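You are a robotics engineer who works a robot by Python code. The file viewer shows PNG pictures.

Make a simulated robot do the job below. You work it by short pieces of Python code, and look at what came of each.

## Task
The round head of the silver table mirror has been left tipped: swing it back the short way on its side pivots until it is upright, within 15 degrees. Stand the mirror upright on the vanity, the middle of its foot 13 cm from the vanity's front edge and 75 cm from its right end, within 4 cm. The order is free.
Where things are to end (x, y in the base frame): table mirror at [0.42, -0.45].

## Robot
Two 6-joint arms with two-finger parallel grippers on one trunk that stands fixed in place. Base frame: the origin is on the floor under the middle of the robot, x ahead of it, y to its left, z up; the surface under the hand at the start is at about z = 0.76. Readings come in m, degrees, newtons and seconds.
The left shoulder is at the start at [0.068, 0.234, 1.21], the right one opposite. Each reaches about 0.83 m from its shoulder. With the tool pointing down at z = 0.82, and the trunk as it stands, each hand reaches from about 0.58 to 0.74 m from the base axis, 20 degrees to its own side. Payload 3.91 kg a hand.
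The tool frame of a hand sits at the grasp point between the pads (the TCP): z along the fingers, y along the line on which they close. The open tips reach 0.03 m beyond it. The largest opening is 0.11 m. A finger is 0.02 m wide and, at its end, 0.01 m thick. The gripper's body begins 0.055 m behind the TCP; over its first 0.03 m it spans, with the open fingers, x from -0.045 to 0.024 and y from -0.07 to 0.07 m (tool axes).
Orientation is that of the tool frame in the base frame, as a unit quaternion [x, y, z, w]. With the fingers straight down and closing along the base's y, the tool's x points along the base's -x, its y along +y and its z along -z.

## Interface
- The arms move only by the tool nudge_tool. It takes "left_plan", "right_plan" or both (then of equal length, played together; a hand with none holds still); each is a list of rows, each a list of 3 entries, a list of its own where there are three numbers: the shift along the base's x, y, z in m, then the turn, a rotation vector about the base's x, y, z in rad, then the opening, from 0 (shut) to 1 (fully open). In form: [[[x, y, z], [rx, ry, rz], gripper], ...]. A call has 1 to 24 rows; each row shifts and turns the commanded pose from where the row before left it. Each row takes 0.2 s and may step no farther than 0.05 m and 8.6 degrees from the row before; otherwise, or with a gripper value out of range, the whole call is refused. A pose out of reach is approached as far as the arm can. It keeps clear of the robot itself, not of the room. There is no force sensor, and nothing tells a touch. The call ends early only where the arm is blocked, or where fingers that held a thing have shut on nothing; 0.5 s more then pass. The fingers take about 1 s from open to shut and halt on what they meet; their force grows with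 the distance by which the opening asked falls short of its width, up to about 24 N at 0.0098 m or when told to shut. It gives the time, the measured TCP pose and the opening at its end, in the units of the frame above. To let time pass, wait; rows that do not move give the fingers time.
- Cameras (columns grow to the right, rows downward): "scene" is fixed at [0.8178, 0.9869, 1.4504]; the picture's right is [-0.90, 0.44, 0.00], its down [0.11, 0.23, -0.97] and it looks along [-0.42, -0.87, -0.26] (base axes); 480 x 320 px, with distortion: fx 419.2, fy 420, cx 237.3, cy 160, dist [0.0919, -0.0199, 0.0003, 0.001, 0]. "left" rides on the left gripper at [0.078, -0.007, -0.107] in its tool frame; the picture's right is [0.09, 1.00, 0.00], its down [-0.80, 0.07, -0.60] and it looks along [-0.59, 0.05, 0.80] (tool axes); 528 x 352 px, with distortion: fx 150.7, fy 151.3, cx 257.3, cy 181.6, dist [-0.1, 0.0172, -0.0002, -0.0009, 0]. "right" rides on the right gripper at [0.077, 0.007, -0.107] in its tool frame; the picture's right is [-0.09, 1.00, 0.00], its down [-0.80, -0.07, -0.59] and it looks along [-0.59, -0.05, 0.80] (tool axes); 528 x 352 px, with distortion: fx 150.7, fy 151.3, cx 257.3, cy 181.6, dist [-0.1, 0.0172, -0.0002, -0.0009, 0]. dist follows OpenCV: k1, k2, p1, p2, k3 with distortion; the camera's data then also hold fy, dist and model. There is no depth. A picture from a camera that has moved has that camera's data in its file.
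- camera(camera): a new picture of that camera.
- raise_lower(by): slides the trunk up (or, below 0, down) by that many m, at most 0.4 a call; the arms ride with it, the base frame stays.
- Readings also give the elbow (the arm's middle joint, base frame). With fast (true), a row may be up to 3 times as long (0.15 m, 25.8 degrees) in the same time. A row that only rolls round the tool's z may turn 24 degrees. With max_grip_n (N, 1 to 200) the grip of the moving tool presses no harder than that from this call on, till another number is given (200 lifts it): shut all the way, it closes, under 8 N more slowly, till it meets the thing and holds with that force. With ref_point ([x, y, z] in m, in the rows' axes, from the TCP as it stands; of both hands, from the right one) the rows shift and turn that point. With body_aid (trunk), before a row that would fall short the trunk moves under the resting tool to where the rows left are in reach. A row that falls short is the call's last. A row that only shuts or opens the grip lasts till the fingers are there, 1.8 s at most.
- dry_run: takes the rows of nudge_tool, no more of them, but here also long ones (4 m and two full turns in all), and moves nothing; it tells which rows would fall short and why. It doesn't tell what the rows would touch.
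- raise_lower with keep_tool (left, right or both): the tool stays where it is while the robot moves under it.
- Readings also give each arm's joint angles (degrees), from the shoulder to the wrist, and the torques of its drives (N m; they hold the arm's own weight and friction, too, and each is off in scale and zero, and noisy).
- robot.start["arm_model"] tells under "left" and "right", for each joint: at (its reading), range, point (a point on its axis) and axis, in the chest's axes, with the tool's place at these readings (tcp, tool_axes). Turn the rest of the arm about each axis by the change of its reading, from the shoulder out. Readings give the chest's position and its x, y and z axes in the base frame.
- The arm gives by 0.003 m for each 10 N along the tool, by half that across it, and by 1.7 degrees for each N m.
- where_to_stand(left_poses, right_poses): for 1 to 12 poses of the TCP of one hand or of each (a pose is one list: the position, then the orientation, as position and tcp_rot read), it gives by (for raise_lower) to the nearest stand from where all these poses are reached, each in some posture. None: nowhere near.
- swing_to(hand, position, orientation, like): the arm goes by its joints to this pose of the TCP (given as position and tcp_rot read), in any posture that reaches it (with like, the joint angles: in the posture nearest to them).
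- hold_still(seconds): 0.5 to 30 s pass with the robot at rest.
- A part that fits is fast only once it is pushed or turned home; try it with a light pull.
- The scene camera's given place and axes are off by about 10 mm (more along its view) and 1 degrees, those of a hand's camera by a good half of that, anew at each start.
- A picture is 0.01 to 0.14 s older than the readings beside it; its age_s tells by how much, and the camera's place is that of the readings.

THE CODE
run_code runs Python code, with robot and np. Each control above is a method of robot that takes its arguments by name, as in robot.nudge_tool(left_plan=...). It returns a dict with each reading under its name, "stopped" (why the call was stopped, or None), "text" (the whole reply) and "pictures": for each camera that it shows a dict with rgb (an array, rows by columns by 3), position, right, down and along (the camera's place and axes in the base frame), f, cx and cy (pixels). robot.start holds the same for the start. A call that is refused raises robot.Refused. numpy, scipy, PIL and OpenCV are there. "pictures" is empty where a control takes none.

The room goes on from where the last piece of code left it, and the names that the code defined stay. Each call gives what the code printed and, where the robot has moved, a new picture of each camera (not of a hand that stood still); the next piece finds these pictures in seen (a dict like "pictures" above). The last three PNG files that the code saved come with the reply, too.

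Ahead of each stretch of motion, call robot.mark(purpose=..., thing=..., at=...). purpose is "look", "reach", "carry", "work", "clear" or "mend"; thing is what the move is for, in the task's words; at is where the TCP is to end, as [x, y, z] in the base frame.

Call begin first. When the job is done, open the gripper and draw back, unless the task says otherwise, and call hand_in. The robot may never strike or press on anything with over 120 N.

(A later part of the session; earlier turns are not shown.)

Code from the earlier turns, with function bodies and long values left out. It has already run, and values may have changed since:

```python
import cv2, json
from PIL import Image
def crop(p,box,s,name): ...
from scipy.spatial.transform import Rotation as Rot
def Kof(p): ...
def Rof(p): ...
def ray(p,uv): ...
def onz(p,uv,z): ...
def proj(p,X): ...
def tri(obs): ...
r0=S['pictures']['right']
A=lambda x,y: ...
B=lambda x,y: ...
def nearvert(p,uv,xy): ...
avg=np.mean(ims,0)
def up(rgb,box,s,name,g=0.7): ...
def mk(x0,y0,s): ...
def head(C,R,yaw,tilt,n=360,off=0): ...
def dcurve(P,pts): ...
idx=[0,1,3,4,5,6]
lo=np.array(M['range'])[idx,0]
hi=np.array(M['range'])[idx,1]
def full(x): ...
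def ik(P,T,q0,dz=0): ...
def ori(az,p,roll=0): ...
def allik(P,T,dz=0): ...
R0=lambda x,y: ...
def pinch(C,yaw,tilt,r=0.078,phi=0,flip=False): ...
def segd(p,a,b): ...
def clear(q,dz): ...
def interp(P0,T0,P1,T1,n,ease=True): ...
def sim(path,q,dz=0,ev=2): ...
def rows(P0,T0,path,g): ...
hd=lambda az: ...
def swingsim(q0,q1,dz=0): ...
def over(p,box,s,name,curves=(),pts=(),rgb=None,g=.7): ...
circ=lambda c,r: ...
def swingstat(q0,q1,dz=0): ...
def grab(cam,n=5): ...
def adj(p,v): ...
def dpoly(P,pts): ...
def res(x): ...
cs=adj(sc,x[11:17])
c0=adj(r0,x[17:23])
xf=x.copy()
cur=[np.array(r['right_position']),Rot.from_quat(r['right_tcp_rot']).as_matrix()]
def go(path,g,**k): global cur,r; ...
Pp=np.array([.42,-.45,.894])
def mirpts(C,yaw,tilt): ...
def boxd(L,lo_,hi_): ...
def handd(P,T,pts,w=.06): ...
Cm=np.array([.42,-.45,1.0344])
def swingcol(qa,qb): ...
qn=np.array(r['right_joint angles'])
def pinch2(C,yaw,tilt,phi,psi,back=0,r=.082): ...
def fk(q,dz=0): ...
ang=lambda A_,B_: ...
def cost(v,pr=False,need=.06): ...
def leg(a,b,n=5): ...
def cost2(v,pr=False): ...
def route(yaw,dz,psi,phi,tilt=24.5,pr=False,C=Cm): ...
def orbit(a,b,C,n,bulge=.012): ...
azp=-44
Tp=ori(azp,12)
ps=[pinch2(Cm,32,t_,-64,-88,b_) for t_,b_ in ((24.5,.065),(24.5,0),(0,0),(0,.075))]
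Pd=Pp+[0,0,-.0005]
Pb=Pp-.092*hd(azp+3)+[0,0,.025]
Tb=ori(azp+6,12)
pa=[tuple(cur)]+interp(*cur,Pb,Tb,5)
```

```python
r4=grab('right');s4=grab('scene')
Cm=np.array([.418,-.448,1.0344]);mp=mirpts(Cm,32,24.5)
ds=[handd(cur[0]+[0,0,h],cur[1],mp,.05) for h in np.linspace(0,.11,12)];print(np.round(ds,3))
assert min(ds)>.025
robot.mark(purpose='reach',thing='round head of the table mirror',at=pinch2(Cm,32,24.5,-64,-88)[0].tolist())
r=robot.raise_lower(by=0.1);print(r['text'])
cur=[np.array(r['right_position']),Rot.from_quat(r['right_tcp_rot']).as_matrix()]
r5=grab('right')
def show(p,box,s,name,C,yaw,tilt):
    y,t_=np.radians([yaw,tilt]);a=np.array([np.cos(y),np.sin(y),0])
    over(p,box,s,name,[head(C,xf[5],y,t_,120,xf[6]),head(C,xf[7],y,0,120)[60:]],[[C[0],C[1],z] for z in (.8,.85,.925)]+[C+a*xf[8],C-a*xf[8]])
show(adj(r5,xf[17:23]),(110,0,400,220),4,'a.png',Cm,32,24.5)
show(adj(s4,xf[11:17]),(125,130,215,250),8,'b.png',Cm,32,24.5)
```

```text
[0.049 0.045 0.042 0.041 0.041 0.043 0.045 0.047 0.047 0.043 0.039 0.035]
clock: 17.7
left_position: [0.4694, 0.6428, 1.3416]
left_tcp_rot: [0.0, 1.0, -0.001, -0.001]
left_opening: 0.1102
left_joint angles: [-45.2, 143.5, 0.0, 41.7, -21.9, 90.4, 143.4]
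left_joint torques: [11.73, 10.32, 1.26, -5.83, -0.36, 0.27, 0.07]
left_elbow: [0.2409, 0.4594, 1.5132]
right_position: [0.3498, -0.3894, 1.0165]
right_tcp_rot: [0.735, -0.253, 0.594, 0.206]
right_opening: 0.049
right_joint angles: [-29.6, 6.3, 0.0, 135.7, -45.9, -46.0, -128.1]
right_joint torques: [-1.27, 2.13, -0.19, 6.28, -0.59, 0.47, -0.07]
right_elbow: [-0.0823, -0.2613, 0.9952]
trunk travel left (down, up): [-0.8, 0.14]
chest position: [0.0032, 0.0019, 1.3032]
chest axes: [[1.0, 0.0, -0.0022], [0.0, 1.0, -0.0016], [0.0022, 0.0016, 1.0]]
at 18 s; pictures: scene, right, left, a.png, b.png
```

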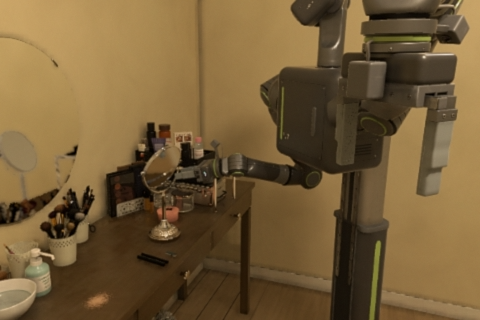

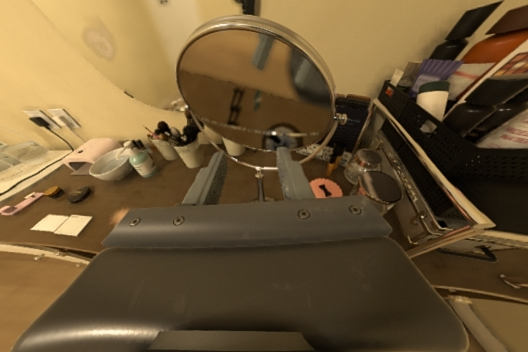

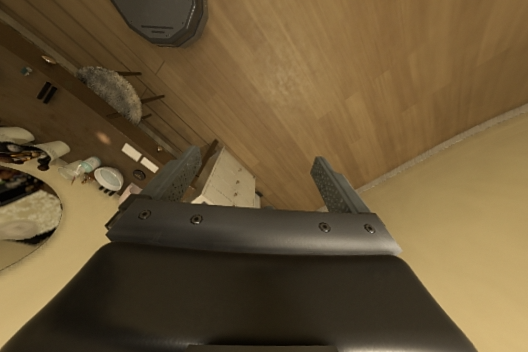

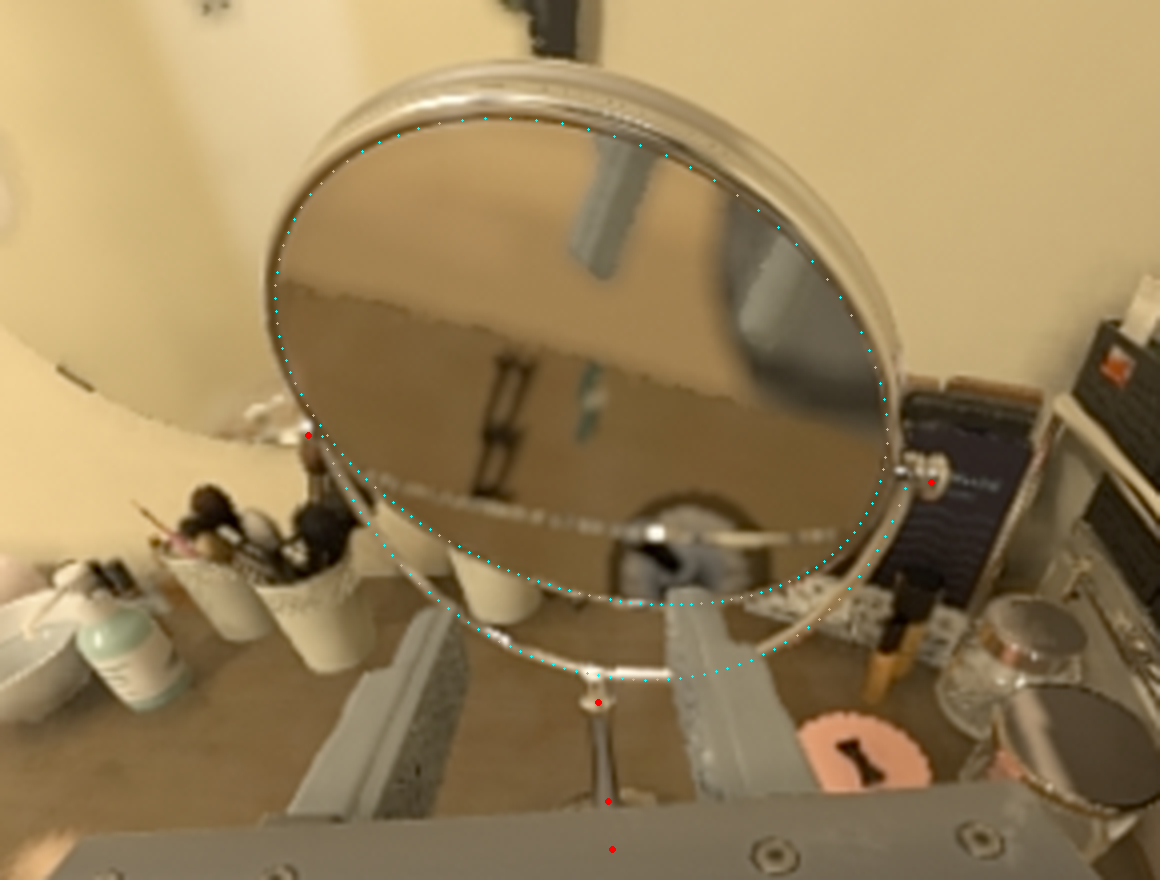

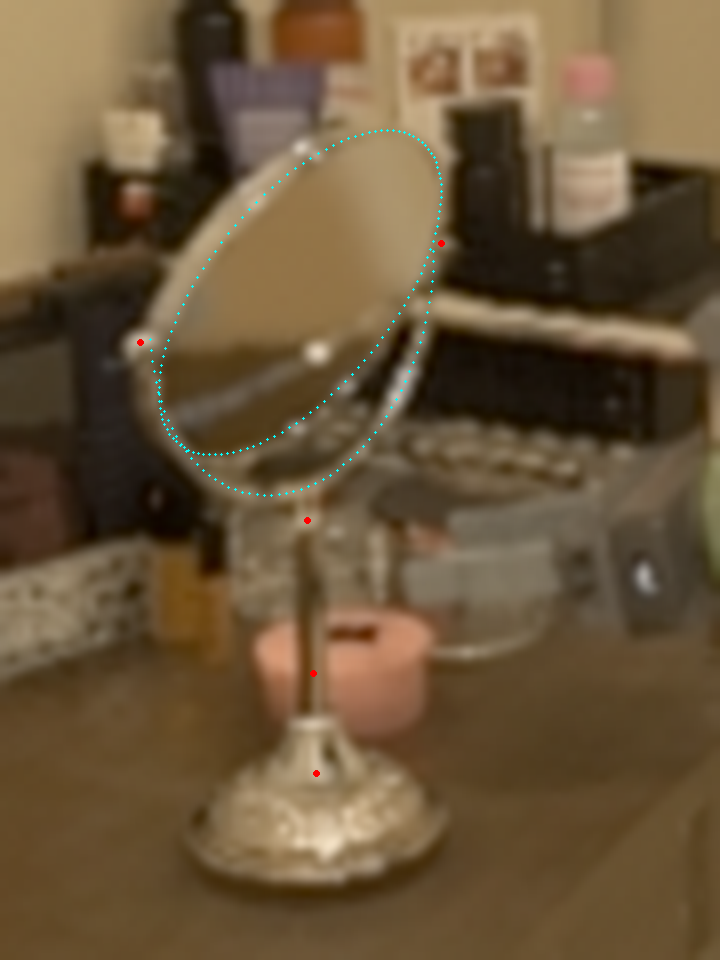

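```python
Cm=np.array([.418,-.448,1.0358]);yaw=31.5;tilt=24.5;mp=mirpts(Cm,yaw,tilt);phi,psi=-64,-88
def orbit2(a,b,C,n):
    pol=lambda P:(np.hypot(*(P-C)[:2]),np.arctan2(*(C-P)[1::-1]),P[2])
    pa_,pb_=np.array(pol(a[0])),np.array(pol(b[0]));rv=cv2.Rodrigues(b[1]@a[1].T)[0];out=[]
    for u in np.arange(1,n+1)/n:
        s=.5*u+.25*(1-np.cos(np.pi*u));w=np.array([1-(1-s)**2.2,s,s**1.3]);r_,t_,z_=pa_+(pb_-pa_)*w;r_+=.006*np.sin(np.pi*s)
        out.append((np.array([C[0]-r_*np.cos(t_),C[1]-r_*np.sin(t_),z_]),cv2.Rodrigues(rv*s)[0]@a[1]))
    return out
pre=pinch2(Cm,yaw,tilt,phi,psi,.066,r=.08)
orb=orbit2(cur,pre,Cm,16)
rest=[pinch2(Cm,yaw,t_,phi,psi,b_,r=.08) for t_,b_ in ((tilt,.03),(tilt,0),(16,0),(8,0),(-1,0),(-1,.04),(-1,.085))]
q=np.array(r['right_joint angles'])
for P,T in orb+rest[:2]:
    q,e=ik(P,T,q,.098);print(P.round(3),q[idx].round(0),round(e,3),round(handd(P,T,mp,.05),3),round(clear(q,.098),3))
print(robot.dry_run(right_plan=rows(*cur,orb+rest,.45))['text'])
```

```text
[ 0.344 -0.39   1.017] [ -31.    8.  136.  -45.  -44. -127.] 0.0 0.041 0.326
[ 0.337 -0.39   1.019] [ -34.   11.  136.  -45.  -40. -125.] 0.0 0.04 0.318
[ 0.328 -0.392  1.02 ] [ -37.   15.  136.  -46.  -37. -121.] 0.0 0.04 0.307
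[ 0.319 -0.396  1.023] [ -40.   21.  136.  -50.  -33. -114.] 0.0 0.04 0.293
[ 0.309 -0.401  1.026] [ -44.   28.  135.  -57.  -29. -103.] 0.0 0.037 0.277
[ 0.3   -0.409  1.03 ] [-48.  35. 133. -68. -27. -87.] 0.0 0.032 0.257
[ 0.292 -0.419  1.034] [-51.  44. 131. -83. -28. -68.] 0.0 0.028 0.236
[ 0.285 -0.43   1.038] [-54.  52. 128. -97. -31. -51.] 0.0 0.025 0.215
[ 0.281 -0.442  1.043] [ -57.   59.  124. -107.  -36.  -38.] 0.0 0.024 0.194
[ 0.279 -0.454  1.047] [ -59.   66.  120. -115.  -41.  -29.] 0.0 0.02 0.176
[ 0.279 -0.466  1.052] [ -61.   72.  116. -121.  -46.  -22.] 0.0 0.02 0.161
[ 0.28  -0.477  1.057] [ -62.   77.  112. -125.  -51.  -16.] 0.0 0.022 0.15
[ 0.283 -0.487  1.061] [ -62.   80.  108. -129.  -55.  -12.] 0.0 0.024 0.144
[ 0.286 -0.495  1.064] [ -61.   83.  105. -133.  -58.   -9.] 0.0 0.025 0.142
[ 0.289 -0.502  1.067] [ -61.   84.  102. -136.  -60.   -6.] 0.0 0.027 0.143
[ 0.292 -0.507  1.07 ] [ -60.   85.  100. -139.  -62.   -3.] 0.0 0.029 0.146
[ 0.323 -0.488  1.069] [ -52.   82.  102. -142.  -53.   -1.] 0.0 0.02 0.142
[ 0.349 -0.473  1.068] [ -46.   78.  104. -146.  -46.    3.] 0.0 0.02 0.146
every row is in reach
at 18 s; pictures: scene
```

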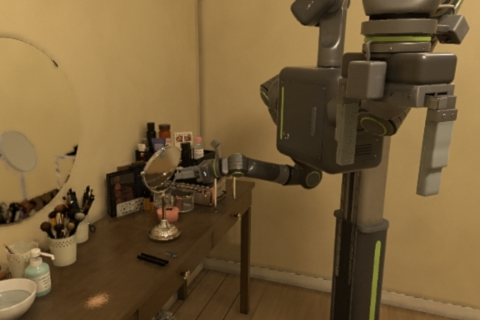

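```python
up(r0['rgb'],(0,0,200,180),6,'a.png',.6)
up(avg,(130,110,245,200),10,'b.png',.6)
for P,T in (pre,rest[-1]): print('wrist',P-.19*T[:,2])
```

```text
wrist [ 0.129  -0.6037  1.0758]
wrist [ 0.1228 -0.6298  1.0805]
at 18 s; pictures: a.png, b.png
```

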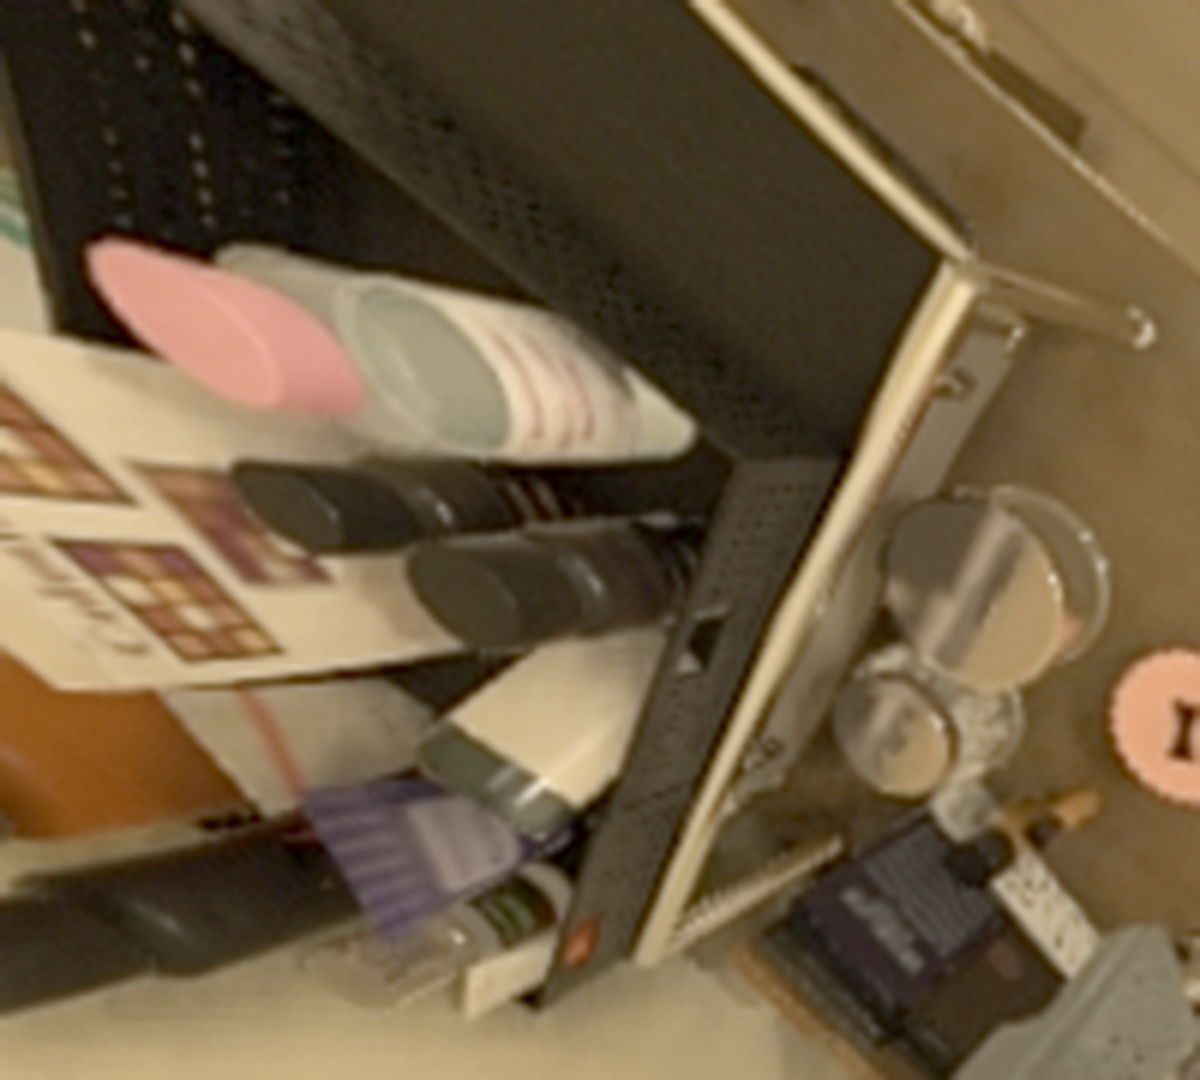

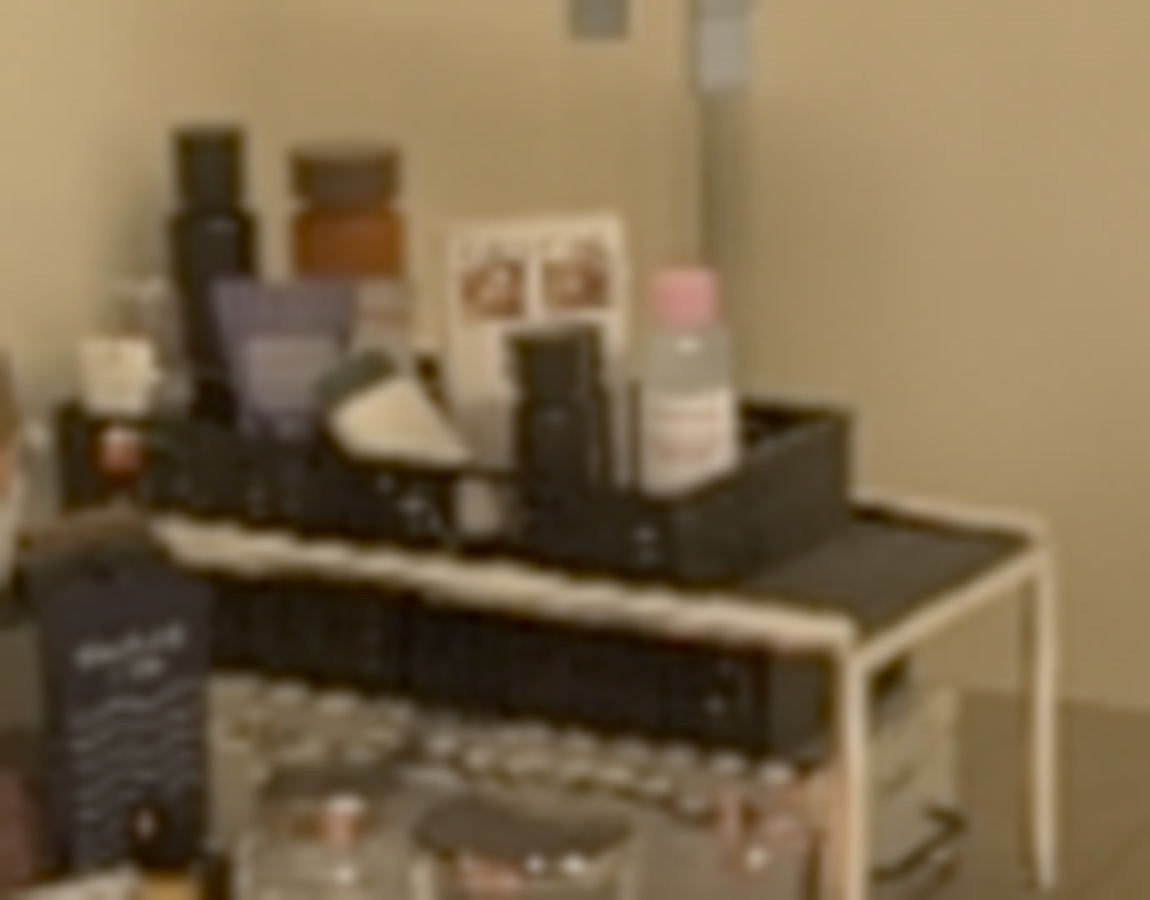

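```python
D0=mk(0,0,6);DS=mk(130,110,10)
cap,e1=tri([(c0,D0(185,325)),(cs,DS(686,272))]);tray,e2=tri([(c0,D0(735,458)),(cs,DS(680,502))]);print(cap,e1,tray,e2)
w=pre[0]-.19*pre[1][:,2];dcap=segd(cap,w,pre[0]);print(dcap,segd(tray,w,pre[0]))
if dcap>.105:
    robot.mark(purpose='reach',thing='round head of the table mirror',at=rest[1][0].tolist());go(orb,.45)
    r6=grab('right');show(adj(r6,xf[17:23]),(150,30,370,230),5,'a.png',Cm,yaw,tilt)
```

```text
[ 0.1704 -0.728   1.0674] [array([0.3665, 1.1608]), array([0.3431, 0.0889])] [ 0.1987 -0.6713  0.9796] [array([ 0.0265, -0.5104]), array([-0.1876, -0.048 ])]
0.13130946604538646 0.13368880604947725
stopped None [0.2904, -0.5053, 1.0714] err [-0.002   0.0015  0.0016] [0.06 0.15 0.14] open 0.049 [-61.2, 86.1, 0.0, 100.4, -137.7, -62.8, -4.5] [-2.02, 7.44, -0.03, -0.32, 0.28, -0.92, -0.07] [-0.0235, -0.5745, 1.325] [0.0026, -0.0004, 1.3039]
at 22 s; pictures: scene, right, a.png
```

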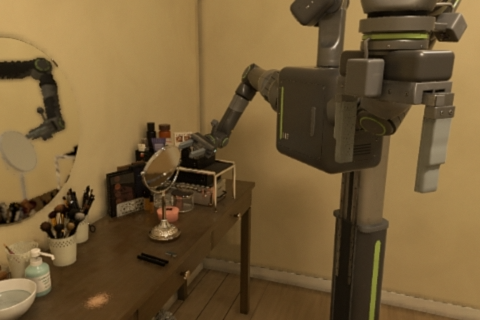

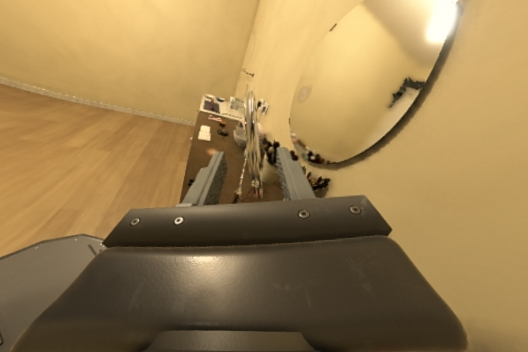

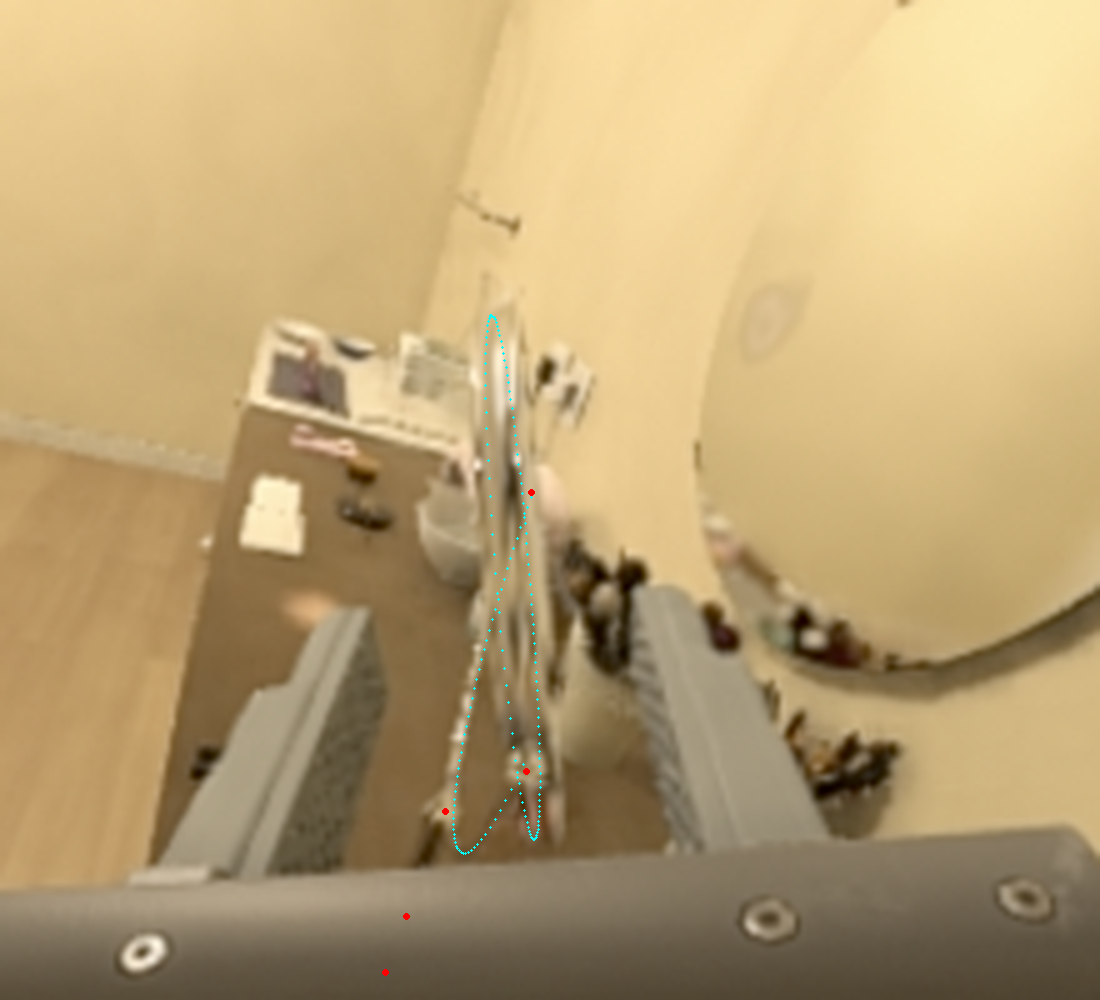

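```python
robot.mark(purpose='reach',thing='round head of the table mirror',at=rest[1][0].tolist())
pa=interp(*cur,*rest[1],5)
go(pa+[pa[-1]],[.45,.45,.42,.38,.35,0],max_grip_n=15)
r7=grab('right');show(adj(r7,xf[17:23]),(150,30,370,230),4,'a.png',Cm,yaw,tilt)
s7=grab('scene');show(adj(s7,xf[11:17]),(125,120,235,250),7,'b.png',Cm,yaw,tilt)
```

```text
stopped None [0.3492, -0.4731, 1.0691] err [0.0001 0.0001 0.0014] [0.39 0.19 0.65] open 0.0124 [-46.9, 79.1, 0.0, 104.3, -146.0, -47.0, 2.8] [0.27, 9.03, -0.15, 1.06, 0.32, -1.03, 0.0] [-0.0282, -0.569, 1.2751] [0.0028, -0.0003, 1.3039]
at 25 s; pictures: scene, right, a.png, b.png
```

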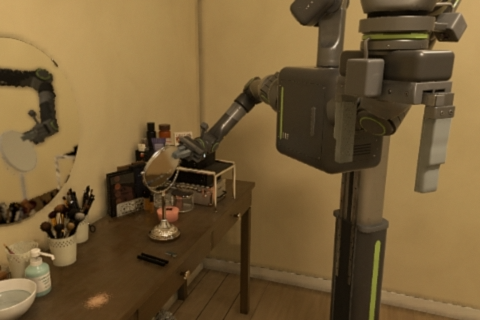

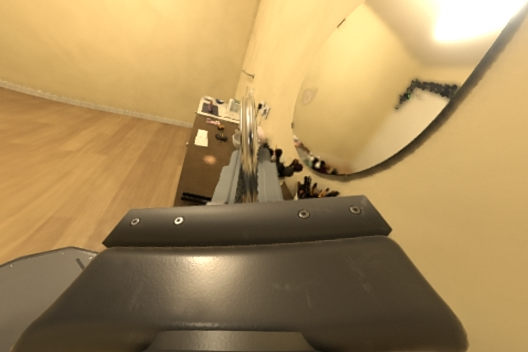

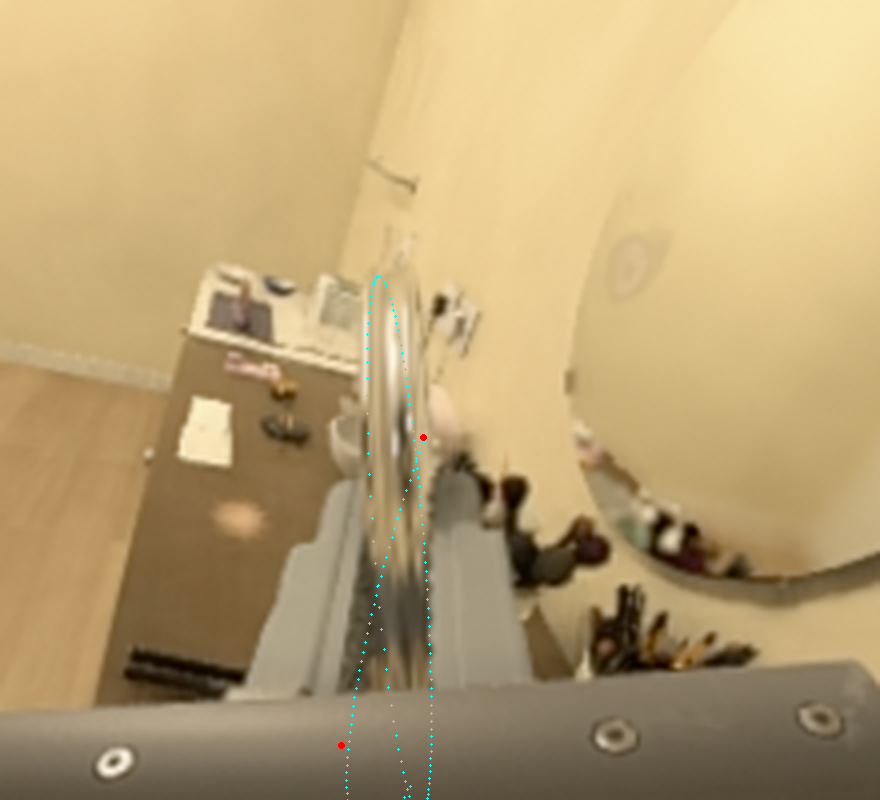

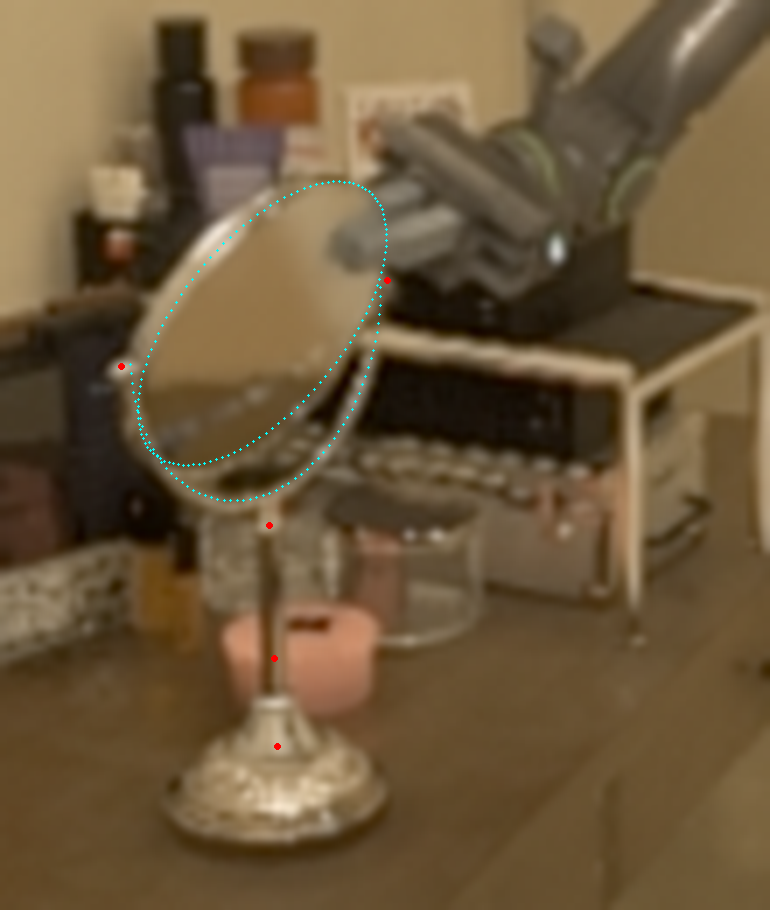

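```python
u=np.arange(1,11)/10;s=.5*u+.25*(1-np.cos(np.pi*u))
pa=[pinch2(Cm,yaw,tilt+(-.5-tilt)*k,phi,psi,0,r=.08) for k in s]
robot.mark(purpose='work',thing='round head of the table mirror',at=pa[-1][0].tolist())
go(pa,0)
r8=grab('right');show(adj(r8,xf[17:23]),(150,30,370,230),4,'a.png',Cm,yaw,0)
s8=grab('scene');show(adj(s8,xf[11:17]),(125,120,235,250),7,'b.png',Cm,yaw,0)
```

```text
stopped None [0.3571, -0.4872, 1.0735] err [ 0.0002 -0.0014  0.0026] [ 0.08 -0.35 -0.07] open 0.0124 [-45.2, 79.7, 0.0, 101.4, -147.4, -48.2, 30.7] [-1.31, 8.96, 0.0, 0.76, -0.43, -0.25, 0.13] [-0.0216, -0.569, 1.2747] [0.0023, -0.0003, 1.3039]
at 27 s; pictures: scene, right, a.png, b.png
```

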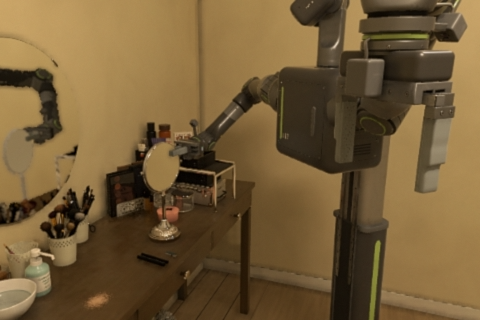

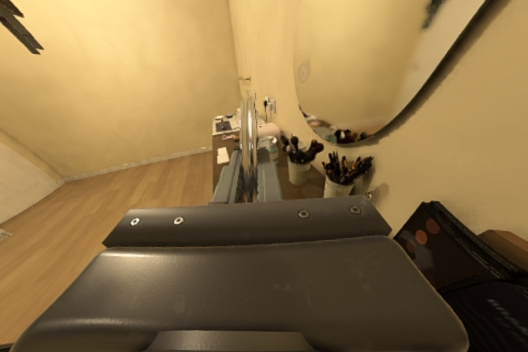

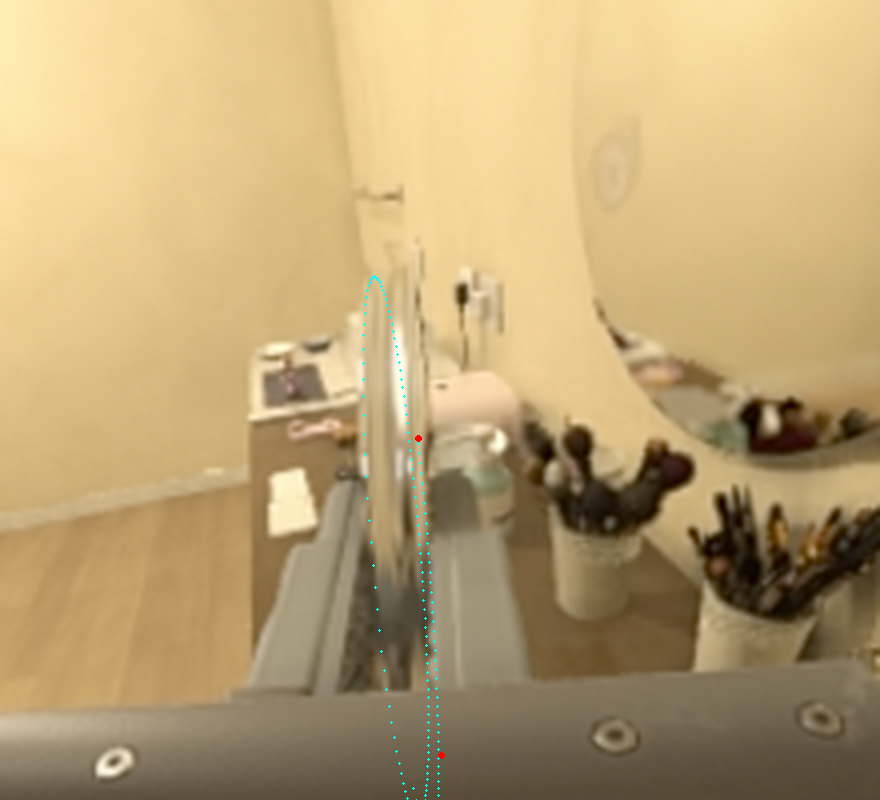

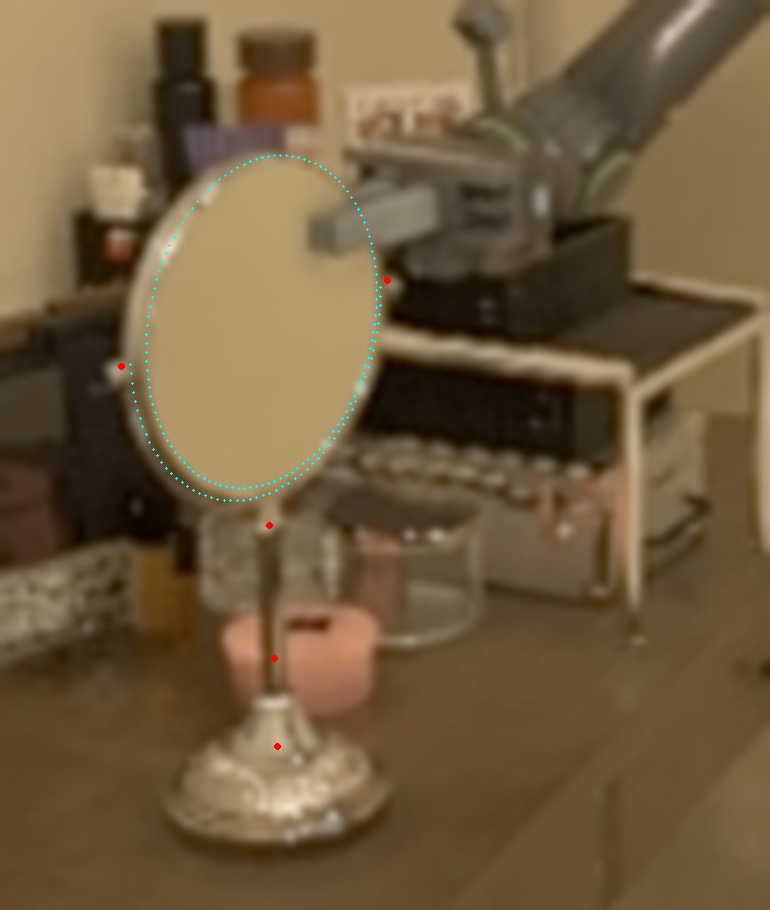

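```python
mp=mirpts(Cm,yaw,0);qn=np.array(r['right_joint angles']);f_=hd(yaw+90);a_=hd(yaw)
def retreat(back,side,upz,daz,pit,n=10):
    P0_,T0_=cur;P2=P0_-back*a_+side*f_+[0,0,upz];P1_=P0_-.095*a_;rv=cv2.Rodrigues(ori(yaw+daz,pit)@T0_.T)[0];o=[]
    for u in np.arange(1,n+1)/n:
        s=.5*u+.25*(1-np.cos(np.pi*u));o.append(((1-s)**2*P0_+2*s*(1-s)*P1_+s*s*P2,cv2.Rodrigues(rv*s*s)[0]@T0_))
    return o
for par in ((.11,.06,.02,10,0),(.11,.08,.0,15,0),(.11,.08,.04,15,-15),(.12,.06,.06,10,-20),(.10,.10,.02,25,-5)):
    pa=retreat(*par);q=qn;em=0;dc=9
    for P,T in pa: q,e=ik(P,T,q,.098);em=max(em,e);dc=min(dc,segd(cap,P,P-.19*T[:,2]))
    print(par,q[idx].round(0),round(em,3),'cap',round(dc,3),'rack',round(clear(q,.098),3),np.round([handd(*p,mp,.06) for p in pa],3),robot.dry_run(right_plan=rows(*cur,pa,.55))['text'][:60])
```

```text
(0.11, 0.06, 0.02, 10, 0) [ -66.   86.   97. -148.  -78.   23.] 0.011 cap 0.118 rack 0.159 [0.025 0.024 0.021 0.022 0.031 0.038 0.046 0.051 0.056 0.061] right hand would fall short: row 8, 9 (row 8: joint 1 at its
(0.11, 0.08, 0.0, 15, 0) [ -65.   84.   98. -155.  -76.   24.] 0.0 cap 0.119 rack 0.153 [0.025 0.023 0.02  0.019 0.026 0.031 0.036 0.042 0.051 0.059] every row is in reach
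(0.11, 0.08, 0.04, 15, -15) [ -62.   81.   98. -152.  -86.   26.] 0.0 cap 0.119 rack 0.143 [0.025 0.023 0.02  0.02  0.03  0.042 0.051 0.059 0.068 0.076] every row is in reach
(0.12, 0.06, 0.06, 10, -20) [ -63.   82.   97. -144.  -91.   24.] 0.0 cap 0.118 rack 0.15 [0.025 0.024 0.021 0.024 0.036 0.05  0.063 0.074 0.083 0.09 ] every row is in reach
(0.1, 0.1, 0.02, 25, -5) [ -62.   85.   98. -161.  -82.   28.] 0.0 cap 0.116 rack 0.148 [0.025 0.023 0.018 0.015 0.025 0.032 0.039 0.052 0.065 0.077] every row is in reach
at 27 s; pictures: scene
```

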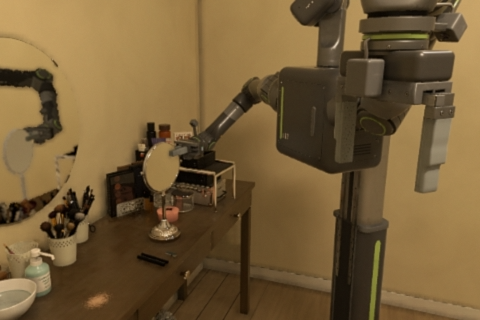

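```python
pa=retreat(.12,.06,.06,10,-20)
robot.mark(purpose='clear',thing='table mirror',at=pa[-1][0].tolist())
go([tuple(cur)]+pa,.55)
r9=grab('right');show(adj(r9,xf[17:23]),(190,60,410,240),5,'a.png',Cm,yaw,0)
s9=grab('scene');show(adj(s9,xf[11:17]),(125,120,235,250),7,'b.png',Cm,yaw,0)
i1=up(avg,(0,110,260,320),3,'c.png');i2=up(s9['rgb'],(0,110,260,320),3,'c.png');Image.fromarray(np.hstack([np.array(i1),np.array(i2)])).save('c.png')
e0=onz(c0,B(590,0),.76);e1=onz(c0,B(985,378),.76);d=(e1-e0)/np.linalg.norm(e1-e0);cor=onz(cs,A(1168,436),.76)
print('from front',np.cross(Cm-e0,d)[2],'from right end',(Cm-cor)@d)
```

```text
stopped None [0.2221, -0.4981, 1.1324] err [-0.0011 -0.0007  0.0015] [ 0.32 -0.28  0.28] open 0.0601 [-63.9, 82.0, 0.0, 97.0, -144.1, -92.1, 23.4] [-3.37, 6.99, -0.09, -0.22, 0.35, -0.99, -0.04] [-0.0463, -0.5652, 1.3196] [0.0022, -0.0003, 1.3039]
from front 0.12604866069684745 from right end 0.7514527226998083
at 30 s; pictures: scene, right, a.png, b.png, c.png
```

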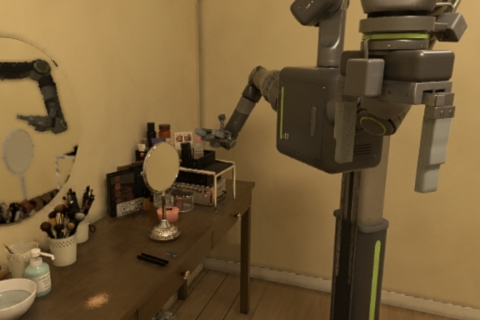

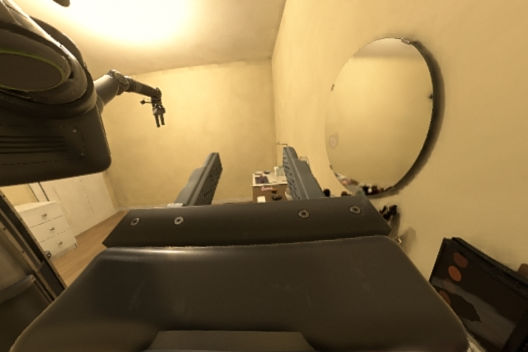

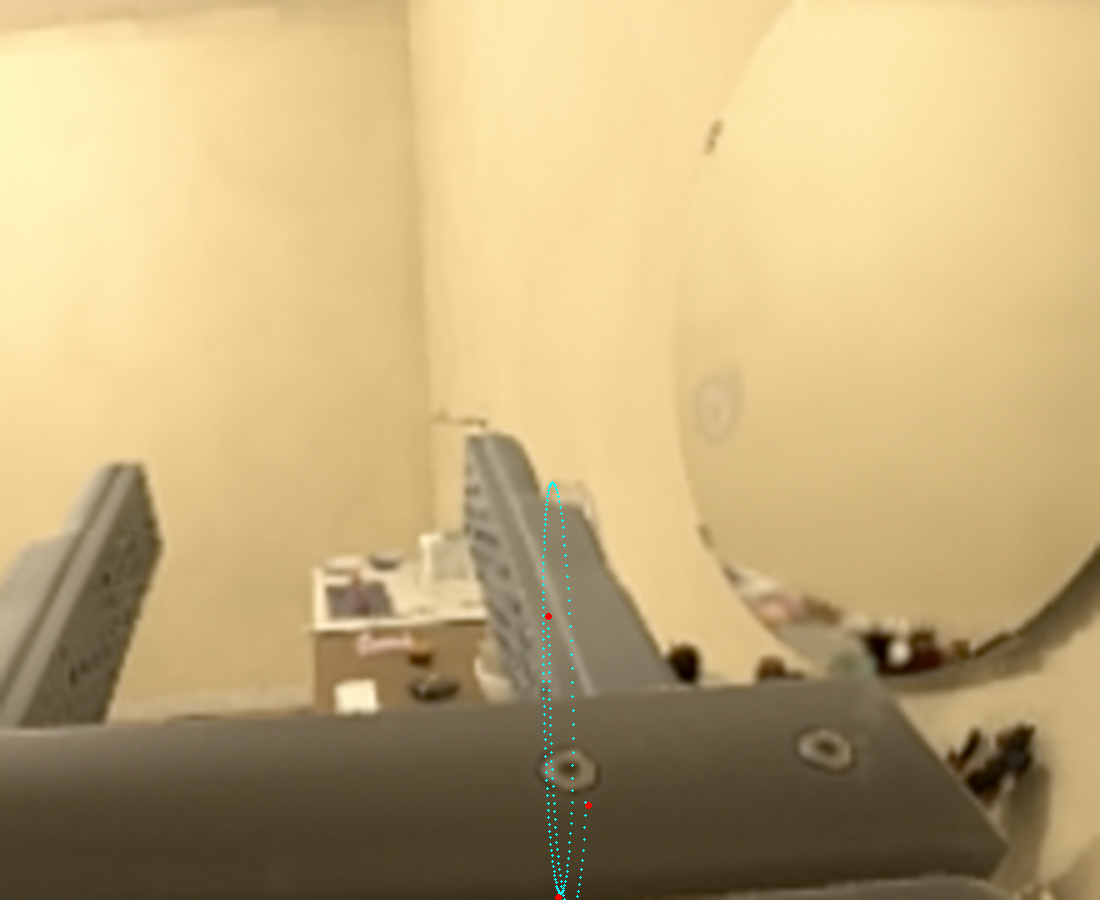

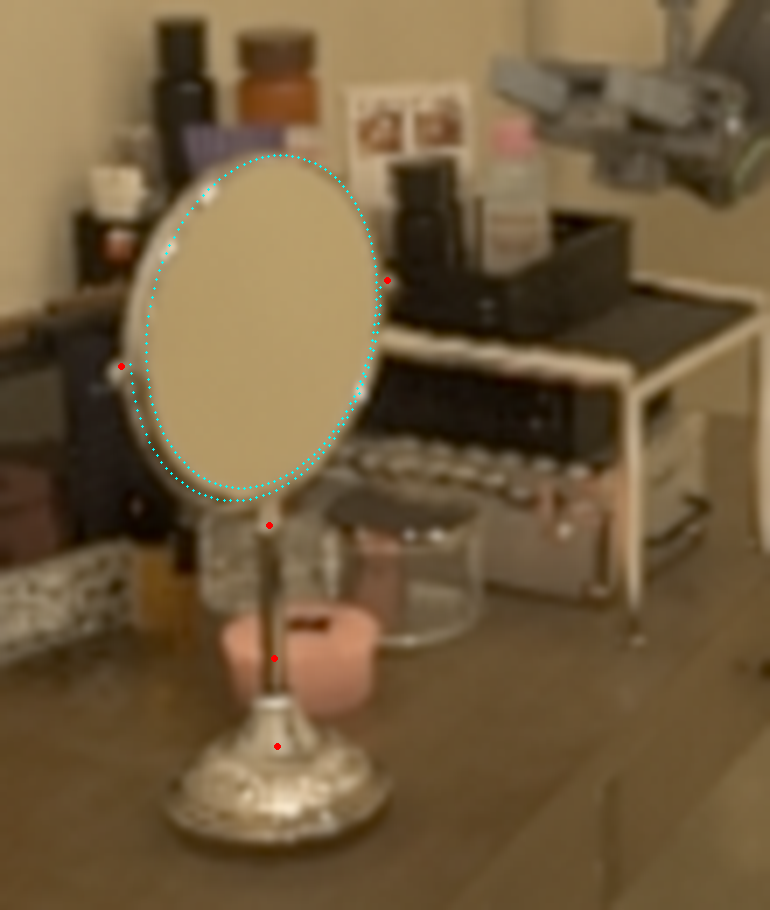

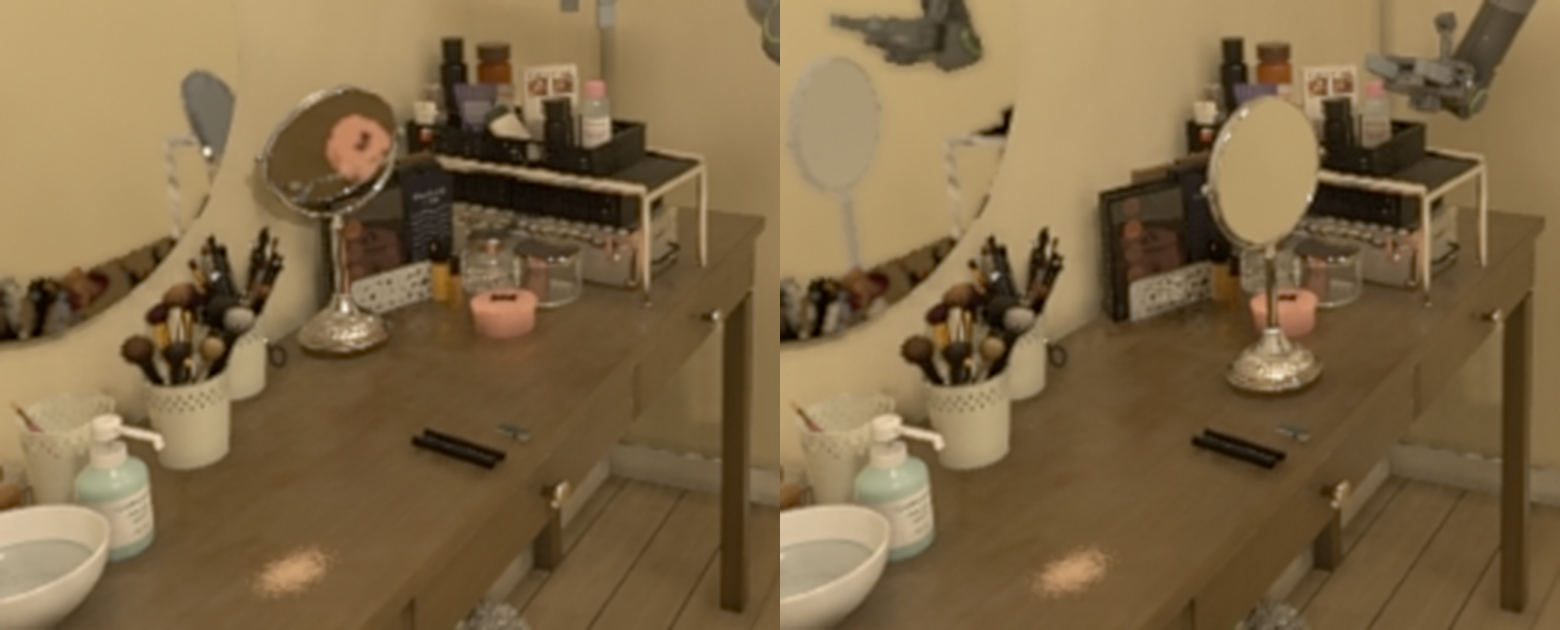

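Request:
hand_in()

```text
Handed in.
```

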